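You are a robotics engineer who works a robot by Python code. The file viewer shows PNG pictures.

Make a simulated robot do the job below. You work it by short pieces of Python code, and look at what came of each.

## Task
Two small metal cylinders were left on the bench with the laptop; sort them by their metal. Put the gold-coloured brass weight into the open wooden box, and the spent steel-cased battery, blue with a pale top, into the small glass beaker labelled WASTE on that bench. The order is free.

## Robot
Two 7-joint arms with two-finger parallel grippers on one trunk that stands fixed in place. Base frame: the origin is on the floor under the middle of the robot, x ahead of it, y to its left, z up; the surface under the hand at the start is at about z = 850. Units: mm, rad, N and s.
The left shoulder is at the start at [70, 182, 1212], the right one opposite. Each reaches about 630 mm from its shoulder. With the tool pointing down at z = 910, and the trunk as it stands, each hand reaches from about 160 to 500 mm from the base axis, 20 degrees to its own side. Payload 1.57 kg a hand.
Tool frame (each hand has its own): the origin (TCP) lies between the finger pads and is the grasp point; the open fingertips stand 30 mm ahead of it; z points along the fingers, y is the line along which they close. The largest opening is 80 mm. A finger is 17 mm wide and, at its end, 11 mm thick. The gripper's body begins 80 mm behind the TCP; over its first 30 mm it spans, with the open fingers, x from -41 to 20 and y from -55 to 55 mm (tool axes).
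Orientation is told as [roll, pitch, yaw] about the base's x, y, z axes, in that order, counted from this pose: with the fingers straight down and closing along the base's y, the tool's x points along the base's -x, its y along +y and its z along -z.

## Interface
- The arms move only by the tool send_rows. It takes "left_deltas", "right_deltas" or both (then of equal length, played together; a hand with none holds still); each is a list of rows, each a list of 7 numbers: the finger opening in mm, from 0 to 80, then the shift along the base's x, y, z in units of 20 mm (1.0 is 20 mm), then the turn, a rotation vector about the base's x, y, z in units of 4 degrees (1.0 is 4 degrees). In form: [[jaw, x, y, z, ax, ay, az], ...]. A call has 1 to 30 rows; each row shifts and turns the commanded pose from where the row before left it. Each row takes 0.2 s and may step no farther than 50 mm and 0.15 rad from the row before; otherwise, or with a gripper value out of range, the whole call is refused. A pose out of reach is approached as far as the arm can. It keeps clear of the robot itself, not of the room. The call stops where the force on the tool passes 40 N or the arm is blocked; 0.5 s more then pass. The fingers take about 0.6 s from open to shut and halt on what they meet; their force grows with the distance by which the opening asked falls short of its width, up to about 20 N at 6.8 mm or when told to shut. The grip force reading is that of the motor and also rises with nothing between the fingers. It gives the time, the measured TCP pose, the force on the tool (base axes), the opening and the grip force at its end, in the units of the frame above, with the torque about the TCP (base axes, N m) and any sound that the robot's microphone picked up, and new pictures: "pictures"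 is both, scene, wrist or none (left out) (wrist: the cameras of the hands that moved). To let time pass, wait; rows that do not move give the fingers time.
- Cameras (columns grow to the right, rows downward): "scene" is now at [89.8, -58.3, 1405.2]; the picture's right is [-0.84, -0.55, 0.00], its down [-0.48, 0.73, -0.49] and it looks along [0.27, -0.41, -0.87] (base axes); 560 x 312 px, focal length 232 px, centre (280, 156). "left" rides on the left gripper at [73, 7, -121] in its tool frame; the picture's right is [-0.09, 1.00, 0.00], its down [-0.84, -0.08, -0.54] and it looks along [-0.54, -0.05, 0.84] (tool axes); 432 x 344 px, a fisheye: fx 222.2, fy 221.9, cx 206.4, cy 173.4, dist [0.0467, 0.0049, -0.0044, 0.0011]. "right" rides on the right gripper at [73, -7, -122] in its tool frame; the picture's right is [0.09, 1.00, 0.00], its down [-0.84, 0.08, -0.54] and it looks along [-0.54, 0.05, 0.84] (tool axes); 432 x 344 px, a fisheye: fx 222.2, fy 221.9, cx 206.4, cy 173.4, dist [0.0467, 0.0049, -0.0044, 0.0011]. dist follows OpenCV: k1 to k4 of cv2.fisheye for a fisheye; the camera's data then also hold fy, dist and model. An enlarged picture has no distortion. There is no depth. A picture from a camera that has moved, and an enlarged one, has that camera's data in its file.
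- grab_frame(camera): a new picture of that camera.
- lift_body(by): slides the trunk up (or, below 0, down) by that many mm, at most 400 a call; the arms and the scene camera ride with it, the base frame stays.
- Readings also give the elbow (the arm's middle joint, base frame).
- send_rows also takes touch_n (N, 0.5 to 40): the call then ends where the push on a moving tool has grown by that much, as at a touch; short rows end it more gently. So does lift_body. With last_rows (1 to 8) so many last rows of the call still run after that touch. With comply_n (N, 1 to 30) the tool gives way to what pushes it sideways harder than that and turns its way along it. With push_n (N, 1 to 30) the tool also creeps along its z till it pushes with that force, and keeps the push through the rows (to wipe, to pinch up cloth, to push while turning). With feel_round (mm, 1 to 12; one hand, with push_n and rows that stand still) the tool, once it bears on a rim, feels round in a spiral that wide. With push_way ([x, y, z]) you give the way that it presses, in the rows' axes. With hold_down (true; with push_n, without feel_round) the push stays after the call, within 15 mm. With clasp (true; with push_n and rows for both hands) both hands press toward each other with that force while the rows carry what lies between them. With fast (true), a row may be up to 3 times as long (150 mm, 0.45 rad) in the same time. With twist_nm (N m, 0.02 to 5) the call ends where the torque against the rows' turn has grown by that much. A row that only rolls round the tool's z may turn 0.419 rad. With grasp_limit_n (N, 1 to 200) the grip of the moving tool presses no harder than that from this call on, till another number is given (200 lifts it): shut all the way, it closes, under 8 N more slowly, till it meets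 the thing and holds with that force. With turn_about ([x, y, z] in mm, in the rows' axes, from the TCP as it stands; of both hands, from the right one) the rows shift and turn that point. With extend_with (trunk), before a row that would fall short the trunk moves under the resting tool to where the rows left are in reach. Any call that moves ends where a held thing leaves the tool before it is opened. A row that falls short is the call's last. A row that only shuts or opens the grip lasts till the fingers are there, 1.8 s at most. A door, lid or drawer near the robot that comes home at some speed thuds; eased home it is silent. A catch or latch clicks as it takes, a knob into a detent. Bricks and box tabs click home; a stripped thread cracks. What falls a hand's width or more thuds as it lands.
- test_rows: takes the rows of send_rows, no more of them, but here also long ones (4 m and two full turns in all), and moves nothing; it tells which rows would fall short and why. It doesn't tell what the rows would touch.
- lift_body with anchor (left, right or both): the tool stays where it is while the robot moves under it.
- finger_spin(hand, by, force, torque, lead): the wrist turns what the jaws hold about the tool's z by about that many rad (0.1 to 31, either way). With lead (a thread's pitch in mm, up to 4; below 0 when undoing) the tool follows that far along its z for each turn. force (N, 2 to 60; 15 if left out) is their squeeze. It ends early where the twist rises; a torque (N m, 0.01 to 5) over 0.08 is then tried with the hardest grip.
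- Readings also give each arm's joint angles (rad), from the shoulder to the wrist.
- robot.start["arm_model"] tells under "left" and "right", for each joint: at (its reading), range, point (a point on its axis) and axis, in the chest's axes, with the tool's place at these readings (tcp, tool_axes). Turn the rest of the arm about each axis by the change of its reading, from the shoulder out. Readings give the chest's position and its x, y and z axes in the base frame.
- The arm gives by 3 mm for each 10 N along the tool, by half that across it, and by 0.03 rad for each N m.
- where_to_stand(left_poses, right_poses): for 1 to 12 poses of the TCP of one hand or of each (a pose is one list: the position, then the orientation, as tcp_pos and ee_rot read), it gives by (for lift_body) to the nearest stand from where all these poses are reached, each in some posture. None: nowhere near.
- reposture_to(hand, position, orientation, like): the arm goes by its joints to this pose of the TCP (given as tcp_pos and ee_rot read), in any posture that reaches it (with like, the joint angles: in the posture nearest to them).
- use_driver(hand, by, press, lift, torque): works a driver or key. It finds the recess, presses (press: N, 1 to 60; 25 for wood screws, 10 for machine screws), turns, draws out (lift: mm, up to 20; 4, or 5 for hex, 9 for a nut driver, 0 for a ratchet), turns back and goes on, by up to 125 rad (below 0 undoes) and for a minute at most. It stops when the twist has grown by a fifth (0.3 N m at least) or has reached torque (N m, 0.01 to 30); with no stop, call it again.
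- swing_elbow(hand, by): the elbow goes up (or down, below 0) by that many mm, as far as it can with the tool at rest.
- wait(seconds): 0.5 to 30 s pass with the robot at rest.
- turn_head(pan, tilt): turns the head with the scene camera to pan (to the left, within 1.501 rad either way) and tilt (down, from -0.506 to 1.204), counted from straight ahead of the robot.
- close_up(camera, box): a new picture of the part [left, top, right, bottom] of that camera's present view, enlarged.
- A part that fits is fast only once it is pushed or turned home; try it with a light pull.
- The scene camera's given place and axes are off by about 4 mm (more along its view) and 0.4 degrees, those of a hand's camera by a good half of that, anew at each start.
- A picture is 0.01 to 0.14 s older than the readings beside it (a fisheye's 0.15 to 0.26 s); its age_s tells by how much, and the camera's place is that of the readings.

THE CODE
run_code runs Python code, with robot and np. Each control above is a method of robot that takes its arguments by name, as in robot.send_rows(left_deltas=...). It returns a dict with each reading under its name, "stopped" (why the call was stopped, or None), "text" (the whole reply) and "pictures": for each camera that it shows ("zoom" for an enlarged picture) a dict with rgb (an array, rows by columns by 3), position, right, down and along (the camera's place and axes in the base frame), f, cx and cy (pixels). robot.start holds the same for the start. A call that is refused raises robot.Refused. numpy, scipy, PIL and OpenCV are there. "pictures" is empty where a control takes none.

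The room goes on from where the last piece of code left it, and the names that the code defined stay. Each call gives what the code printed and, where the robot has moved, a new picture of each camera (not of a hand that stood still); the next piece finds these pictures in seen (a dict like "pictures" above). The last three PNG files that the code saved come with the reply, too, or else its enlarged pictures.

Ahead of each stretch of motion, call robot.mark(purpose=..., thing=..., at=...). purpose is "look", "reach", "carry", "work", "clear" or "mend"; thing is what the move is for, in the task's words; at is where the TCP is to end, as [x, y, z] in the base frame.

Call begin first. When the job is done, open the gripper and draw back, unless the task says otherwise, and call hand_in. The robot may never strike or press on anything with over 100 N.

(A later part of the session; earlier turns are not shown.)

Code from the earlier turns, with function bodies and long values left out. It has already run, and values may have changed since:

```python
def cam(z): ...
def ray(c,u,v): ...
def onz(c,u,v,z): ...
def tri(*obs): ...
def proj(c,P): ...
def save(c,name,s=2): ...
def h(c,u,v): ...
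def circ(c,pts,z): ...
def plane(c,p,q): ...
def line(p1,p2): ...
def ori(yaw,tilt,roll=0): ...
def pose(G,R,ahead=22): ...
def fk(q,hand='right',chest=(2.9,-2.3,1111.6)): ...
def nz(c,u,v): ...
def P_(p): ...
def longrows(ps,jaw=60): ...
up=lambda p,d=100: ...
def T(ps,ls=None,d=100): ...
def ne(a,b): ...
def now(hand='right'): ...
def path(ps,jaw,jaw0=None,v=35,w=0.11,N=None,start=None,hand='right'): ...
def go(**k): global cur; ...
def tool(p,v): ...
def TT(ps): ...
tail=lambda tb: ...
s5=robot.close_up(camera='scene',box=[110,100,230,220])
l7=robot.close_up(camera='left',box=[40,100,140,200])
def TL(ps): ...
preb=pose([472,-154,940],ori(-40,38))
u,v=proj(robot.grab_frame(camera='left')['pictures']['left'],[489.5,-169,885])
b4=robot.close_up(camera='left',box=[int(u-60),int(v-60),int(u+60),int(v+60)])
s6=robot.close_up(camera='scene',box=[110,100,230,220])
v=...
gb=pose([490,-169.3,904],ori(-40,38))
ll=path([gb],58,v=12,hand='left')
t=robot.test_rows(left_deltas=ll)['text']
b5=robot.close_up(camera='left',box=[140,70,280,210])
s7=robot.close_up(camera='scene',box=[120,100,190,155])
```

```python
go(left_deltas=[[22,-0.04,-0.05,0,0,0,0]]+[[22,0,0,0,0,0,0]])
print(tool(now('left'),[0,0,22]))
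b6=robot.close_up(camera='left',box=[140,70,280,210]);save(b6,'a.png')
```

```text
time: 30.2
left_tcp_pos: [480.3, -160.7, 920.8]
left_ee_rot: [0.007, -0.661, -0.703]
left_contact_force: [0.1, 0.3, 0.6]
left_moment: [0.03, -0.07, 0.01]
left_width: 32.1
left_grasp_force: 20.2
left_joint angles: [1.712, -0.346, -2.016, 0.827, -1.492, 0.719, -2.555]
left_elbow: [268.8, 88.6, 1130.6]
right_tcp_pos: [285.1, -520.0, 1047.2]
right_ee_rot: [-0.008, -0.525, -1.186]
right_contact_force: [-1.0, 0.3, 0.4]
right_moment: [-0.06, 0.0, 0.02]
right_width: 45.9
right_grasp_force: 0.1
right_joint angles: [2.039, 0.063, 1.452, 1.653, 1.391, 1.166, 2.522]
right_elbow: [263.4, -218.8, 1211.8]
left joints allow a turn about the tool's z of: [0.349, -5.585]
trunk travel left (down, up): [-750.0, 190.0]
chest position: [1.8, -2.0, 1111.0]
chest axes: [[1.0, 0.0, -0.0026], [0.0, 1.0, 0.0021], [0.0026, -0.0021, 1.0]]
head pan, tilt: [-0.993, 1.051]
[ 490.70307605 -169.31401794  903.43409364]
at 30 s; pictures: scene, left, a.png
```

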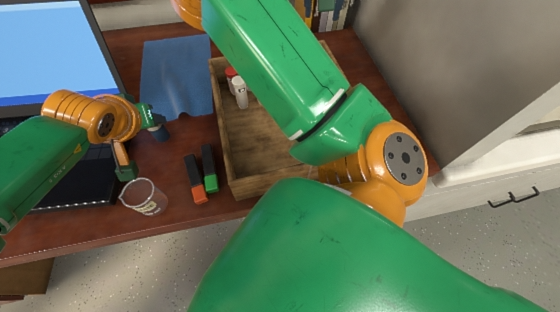

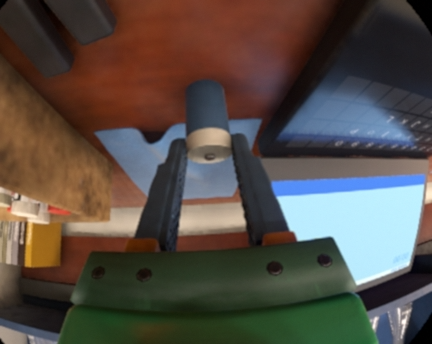

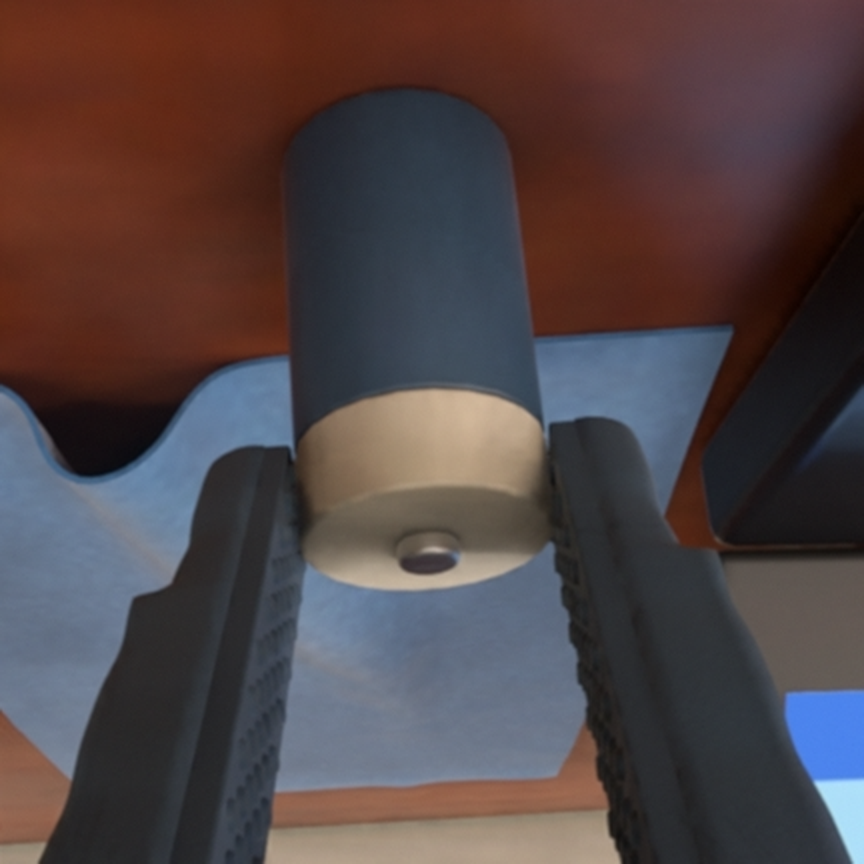

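```python
Rb=P_(now('left'))[1]
BK=[378.5,-44.5]
ps=[pose([485,-163,935],Rb),pose([455,-130,982],Rb),pose([410,-80,997],Rb),pose(BK+[984],Rb)]
ll=path(ps,22,v=20,hand='left')
t=robot.test_rows(left_deltas=ll)['text'];print(t,len(ll))
robot.mark(purpose='carry',thing='battery',at=[float(x) for x in pose(BK+[933],Rb)[:3]])
if 'every row' in t: go(left_deltas=ll)
print(tool(now('left'),[0,0,22]))
b7=robot.close_up(camera='left',box=[120,15,290,185]);save(b7,'a.png')
s8=robot.close_up(camera='scene',box=[80,145,190,225]);save(s8,'b.png')
```

```text
every row is in reach 13
time: 33.8
left_tcp_pos: [365.8, -35.5, 999.6]
left_ee_rot: [0.005, -0.663, -0.702]
left_contact_force: [-0.7, 0.2, -1.2]
left_moment: [-0.02, -0.02, 0.01]
left_width: 32.0
left_grasp_force: 19.6
left_joint angles: [2.3, 0.325, -2.019, 2.136, -1.745, 0.756, -1.876]
left_elbow: [235.3, 234.1, 1246.1]
right_tcp_pos: [285.4, -520.1, 1047.0]
right_ee_rot: [-0.008, -0.525, -1.186]
right_contact_force: [0.6, 1.3, 0.7]
right_moment: [-0.01, 0.01, 0.0]
right_width: 45.9
right_grasp_force: 0.0
right_joint angles: [2.037, 0.066, 1.452, 1.648, 1.391, 1.166, 2.524]
right_elbow: [260.2, -220.0, 1210.9]
left joints allow a turn about the tool's z of: [1.222, -5.061]
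trunk travel left (down, up): [-750.0, 190.0]
chest position: [2.3, -1.8, 1111.8]
chest axes: [[1.0, 0.0, -0.0026], [0.0, 1.0, 0.0015], [0.0026, -0.0015, 1.0]]
head pan, tilt: [-0.993, 1.051]
[376.20989553 -44.15972164 982.26093151]
at 34 s; pictures: scene, left, a.png, b.png
```

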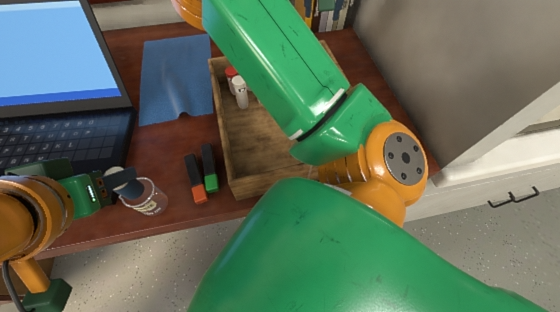

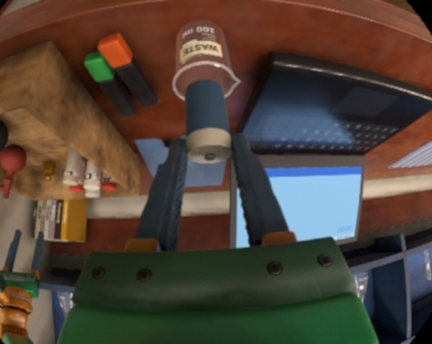

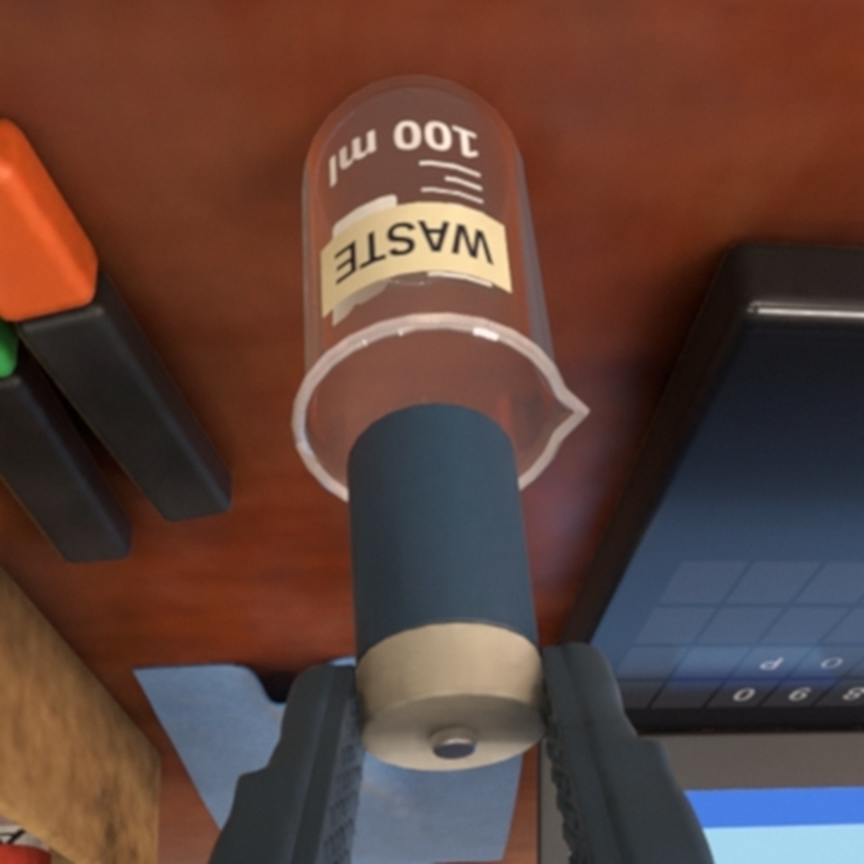

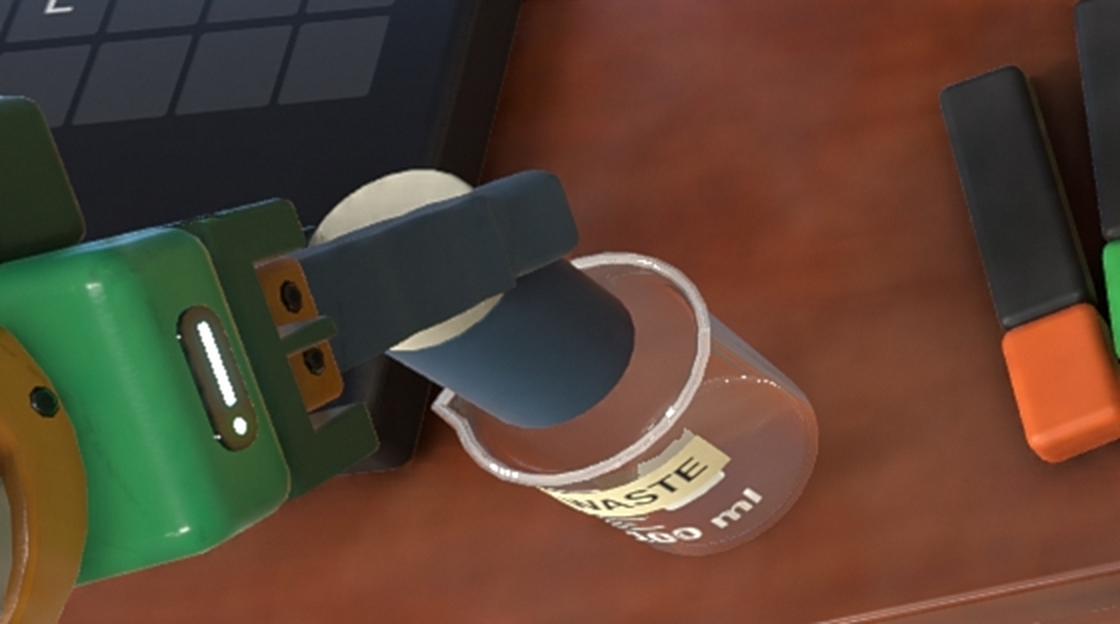

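```python
for z in (917,919,921):
    print('rim',z,circ(b7,[(343,493),(312,460),(299,420),(318,372),(368,334),(435,321),(500,333),(545,362),(528,478)],z)[:2],circ(s8,[(610,258),(670,272),(703,320),(690,388),(640,446),(570,478),(510,476),(480,455)],z)[:2])
for z in (927,929,931):
    print('bat',z,circ(b7,[(353,447),(380,419),(435,403),(482,414),(510,440)],z)[:2],circ(s8,[(505,420),(545,427),(590,409),(622,373),(635,335),(625,305)],z)[:2])
print('base',circ(b7,[(318,130),(360,88),(415,74),(470,88),(508,125)],850)[:2])
print(tri(h(b7,590,411),h(s8,432,405),h(l7,668,398)))
print('finger corner',tool(now('left'),[8.5,16,30]),tool(now('left'),[8.5,-16,30]))
```

```text
rim 917 (array([380. , -44.5]), np.float64(53.1)) (array([380.4, -44.4]), np.float64(53.3))
rim 919 (array([378.4, -43. ]), np.float64(52.3)) (array([378.9, -44.4]), np.float64(53.0))
rim 921 (array([376.7, -41.5]), np.float64(51.5)) (array([377.4, -44.5]), np.float64(52.7))
bat 927 (array([378.6, -43.9]), np.float64(32.5)) (array([379.5, -43.3]), np.float64(33.1))
bat 929 (array([376.9, -42.3]), np.float64(32.0)) (array([377.9, -43.4]), np.float64(32.9))
bat 931 (array([375.1, -40.7]), np.float64(31.5)) (array([376.4, -43.5]), np.float64(32.8))
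base (array([379.8, -44.4]), np.float64(49.7))
(array([397.9, -19.2, 919.2]), [0.9, 1.3, 1.2])
finger corner [385.17428211 -30.73420599 970.78725282] [364.58585814 -55.23116287 970.66114945]
at 34 s; pictures: none, as the robot has not moved
```

```python
tg=now('left');tg[0]+=1.2;tg[1]-=0.8;tg[2]-=48
ll=path([tg],22,v=5,hand='left')
t=robot.test_rows(left_deltas=ll)['text'];print(t,len(ll))
robot.mark(purpose='carry',thing='battery',at=[float(x) for x in tg[:3]])
if 'every row' in t: go(left_deltas=ll,touch_n=3)
print(tool(now('left'),[0,0,22]),tool(now('left'),[8.5,16,30]))
b8=robot.close_up(camera='left',box=[130,40,290,200]);save(b8,'a.png')
s9=robot.close_up(camera='scene',box=[80,145,190,225]);save(s9,'b.png')
```

```text
every row is in reach 12
time: 36.7
left_tcp_pos: [369.1, -36.2, 952.4]
left_ee_rot: [0.005, -0.663, -0.702]
left_contact_force: [-0.1, -0.8, -1.1]
left_moment: [0.01, 0.01, 0.02]
left_width: 32.0
left_grasp_force: 20.4
left_joint angles: [2.152, 0.272, -2.1, 2.159, -2.051, 0.752, -1.667]
left_elbow: [254.7, 221.2, 1220.3]
right_tcp_pos: [285.2, -520.1, 1047.0]
right_ee_rot: [-0.008, -0.525, -1.186]
right_contact_force: [0.0, 0.8, 0.6]
right_moment: [0.02, 0.01, -0.02]
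right_width: 45.9
right_grasp_force: 0.1
right_joint angles: [2.035, 0.066, 1.456, 1.651, 1.395, 1.164, 2.522]
right_elbow: [260.9, -217.7, 1208.4]
left joints allow a turn about the tool's z of: [2.443, -5.76]
trunk travel left (down, up): [-750.0, 190.0]
chest position: [1.8, -0.8, 1112.3]
chest axes: [[1.0, 0.0, -0.0026], [0.0, 1.0, 0.0015], [0.0026, -0.0015, 1.0]]
head pan, tilt: [-0.993, 1.051]
[379.50989553 -44.85972164 935.06093151] [388.47428211 -31.43420599 923.58725282]
at 37 s; pictures: scene, left, a.png, b.png
```

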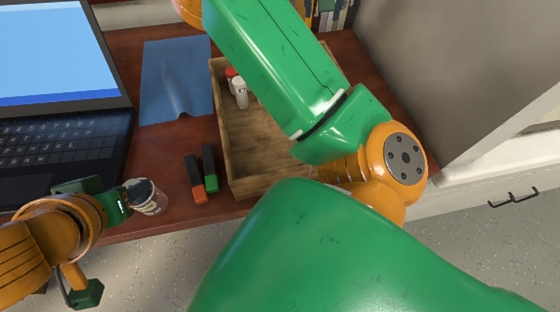

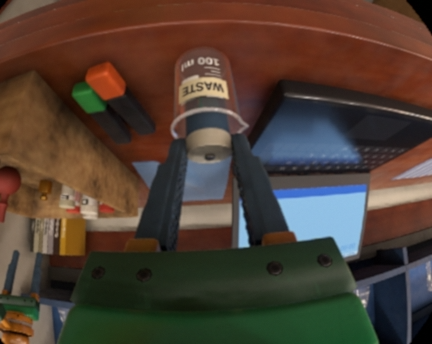

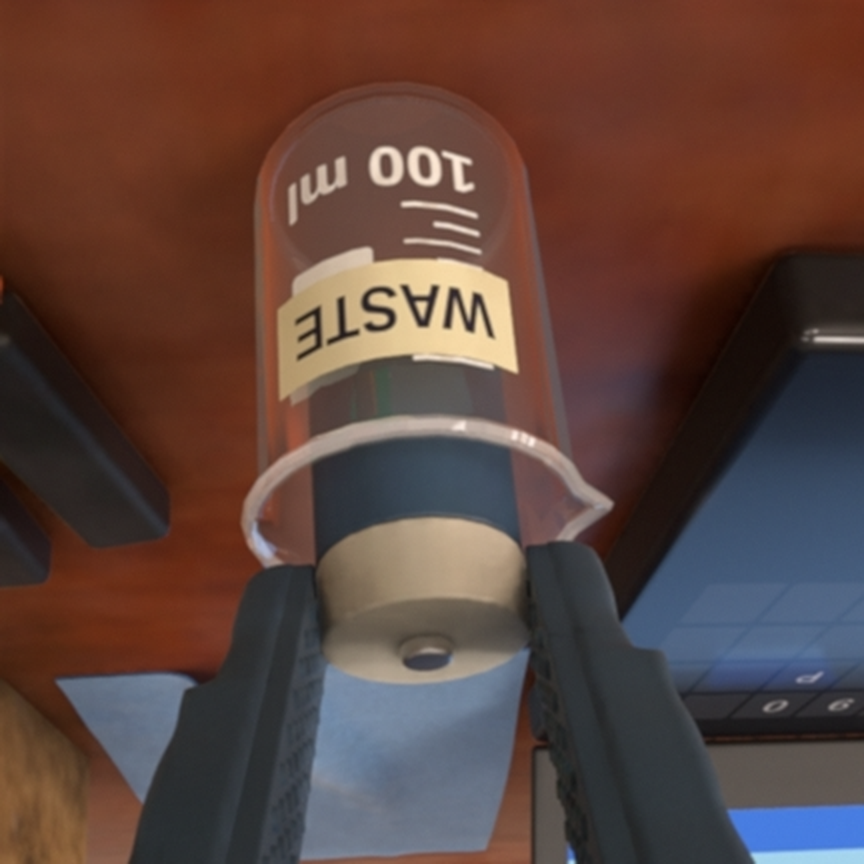

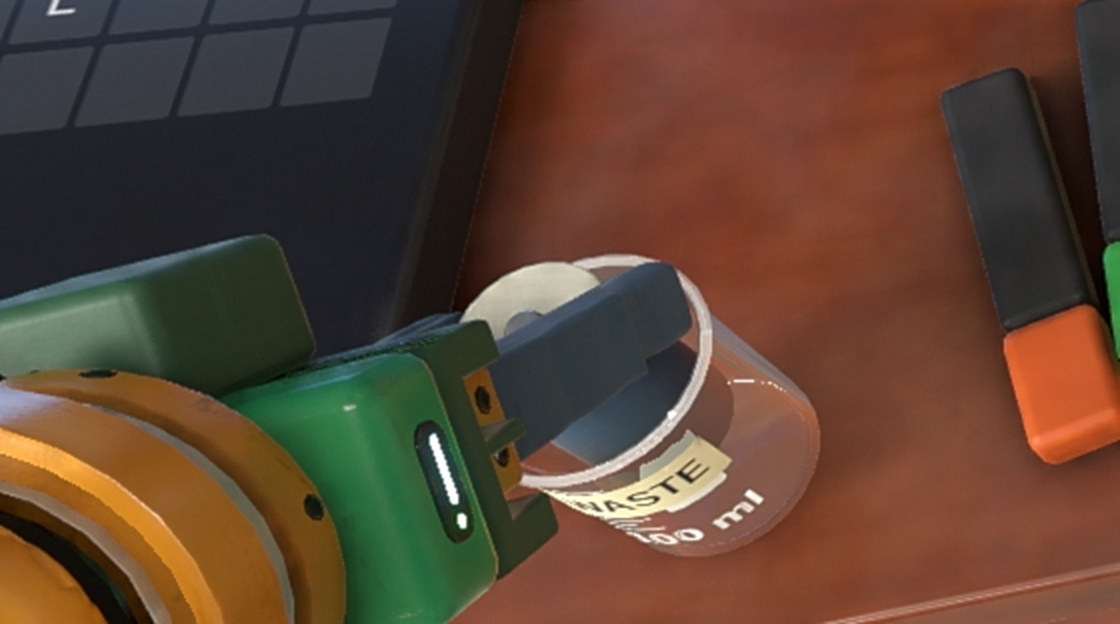

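```python
tg=now('left');tg[0]-=5;tg[1]+=5;tg[2]+=110
ll=[[40,0,0,0,0,0,0],[40,0,0,0,0,0,0]]+path([tg],60,v=22,hand='left')
t=robot.test_rows(left_deltas=ll)['text'];print(t,len(ll))
robot.mark(purpose='clear',thing='battery',at=[float(x) for x in tg[:3]])
if 'every row' in t: go(left_deltas=ll)
s10=robot.close_up(camera='scene',box=[80,145,190,225]);save(s10,'a.png')
r10=robot.close_up(camera='right',box=[200,0,432,110]);save(r10,'b.png')
l10=robot.close_up(camera='left',box=[0,0,260,200]);save(l10,'c.png')
```

```text
every row is in reach 10
time: 39.3
left_tcp_pos: [364.3, -32.6, 1063.6]
left_ee_rot: [0.005, -0.663, -0.702]
left_contact_force: [0.6, 0.1, 0.7]
left_moment: [0.0, 0.02, 0.0]
left_width: 60.0
left_grasp_force: 0.1
left_joint angles: [2.431, 0.387, -1.897, 2.028, -1.382, 0.86, -2.168]
left_elbow: [213.9, 244.7, 1268.2]
right_tcp_pos: [285.2, -520.1, 1047.0]
right_ee_rot: [-0.008, -0.525, -1.186]
right_contact_force: [0.0, -0.3, -0.5]
right_moment: [-0.01, -0.02, 0.0]
right_width: 45.9
right_grasp_force: 0.1
right_joint angles: [2.035, 0.066, 1.454, 1.648, 1.393, 1.164, 2.524]
right_elbow: [259.4, -217.5, 1211.8]
left joints allow a turn about the tool's z of: [0.873, -6.109]
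trunk travel left (down, up): [-750.0, 190.0]
chest position: [1.5, -0.6, 1112.1]
chest axes: [[1.0, 0.0, -0.0022], [0.0, 1.0, 0.0014], [0.0022, -0.0014, 1.0]]
head pan, tilt: [-0.993, 1.051]
at 39 s; pictures: scene, left, a.png, b.png, c.png
```

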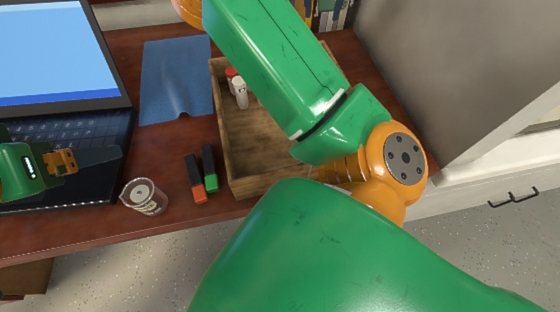

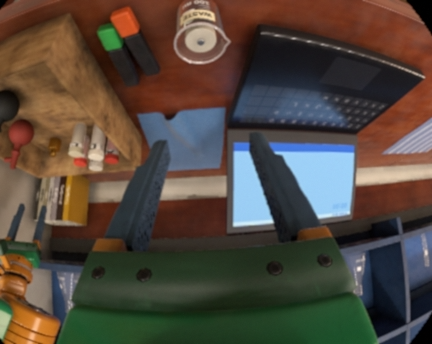

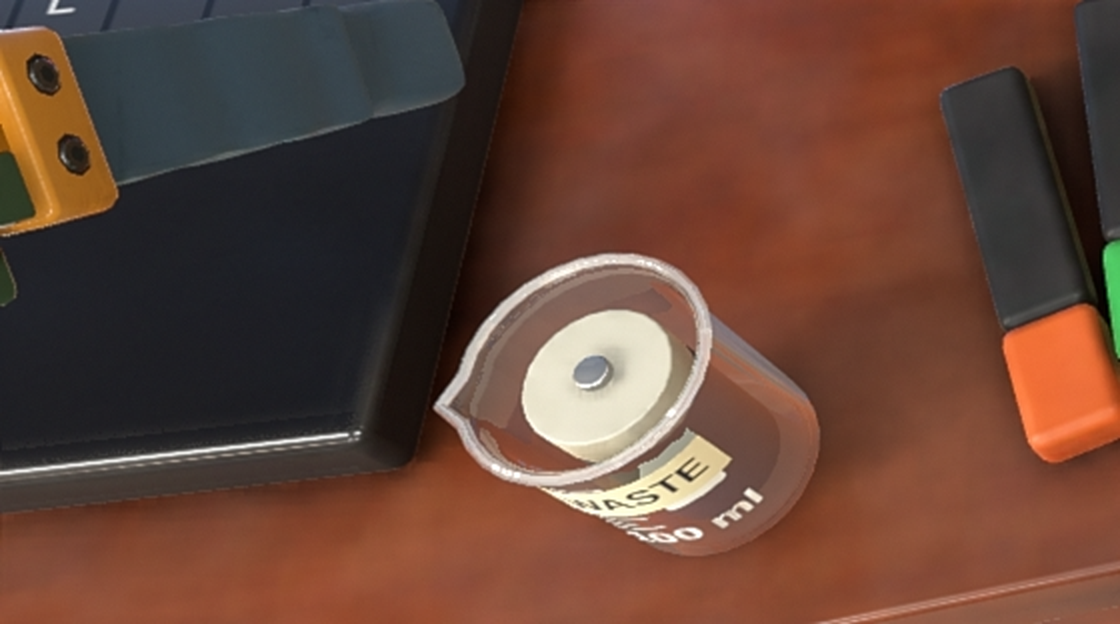

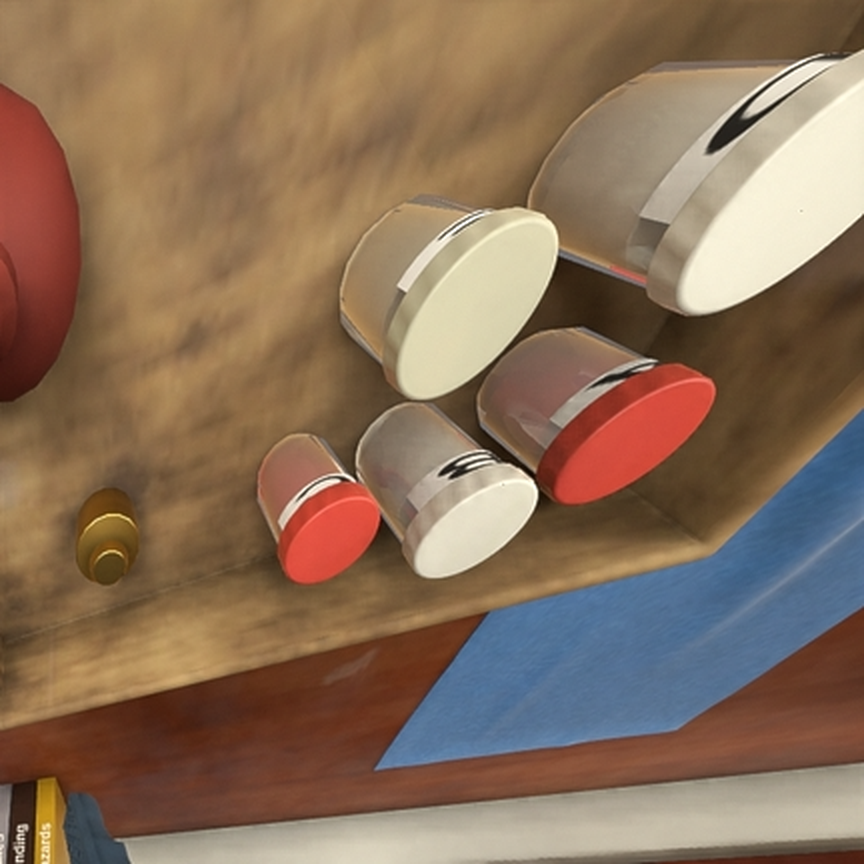

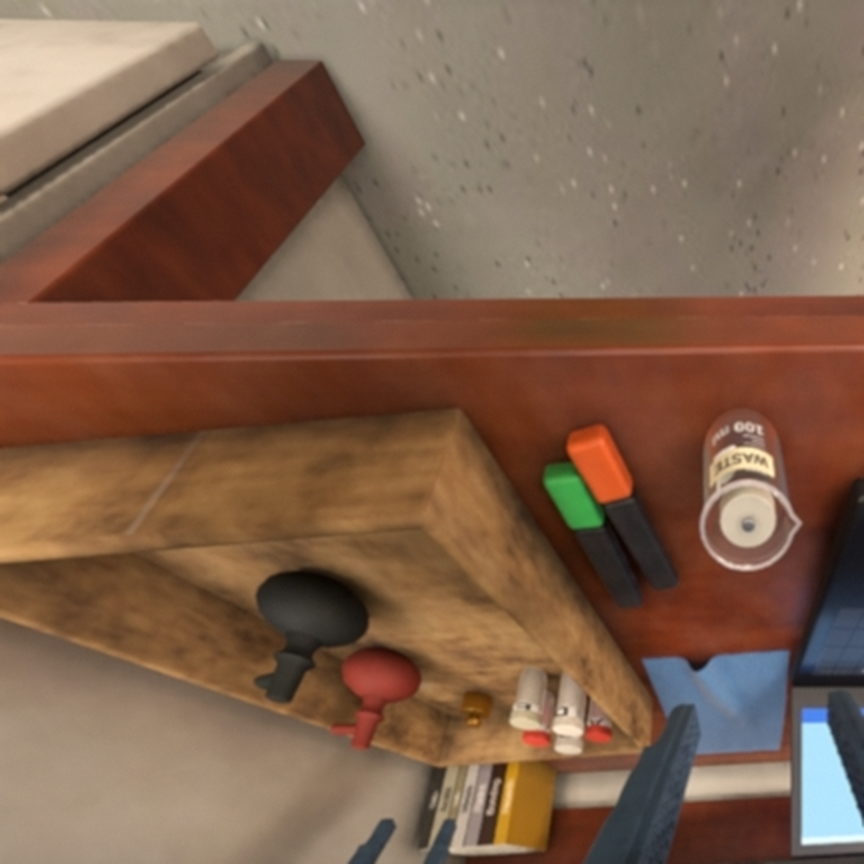

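Request:
hand_in()

```text
Handed in.
```

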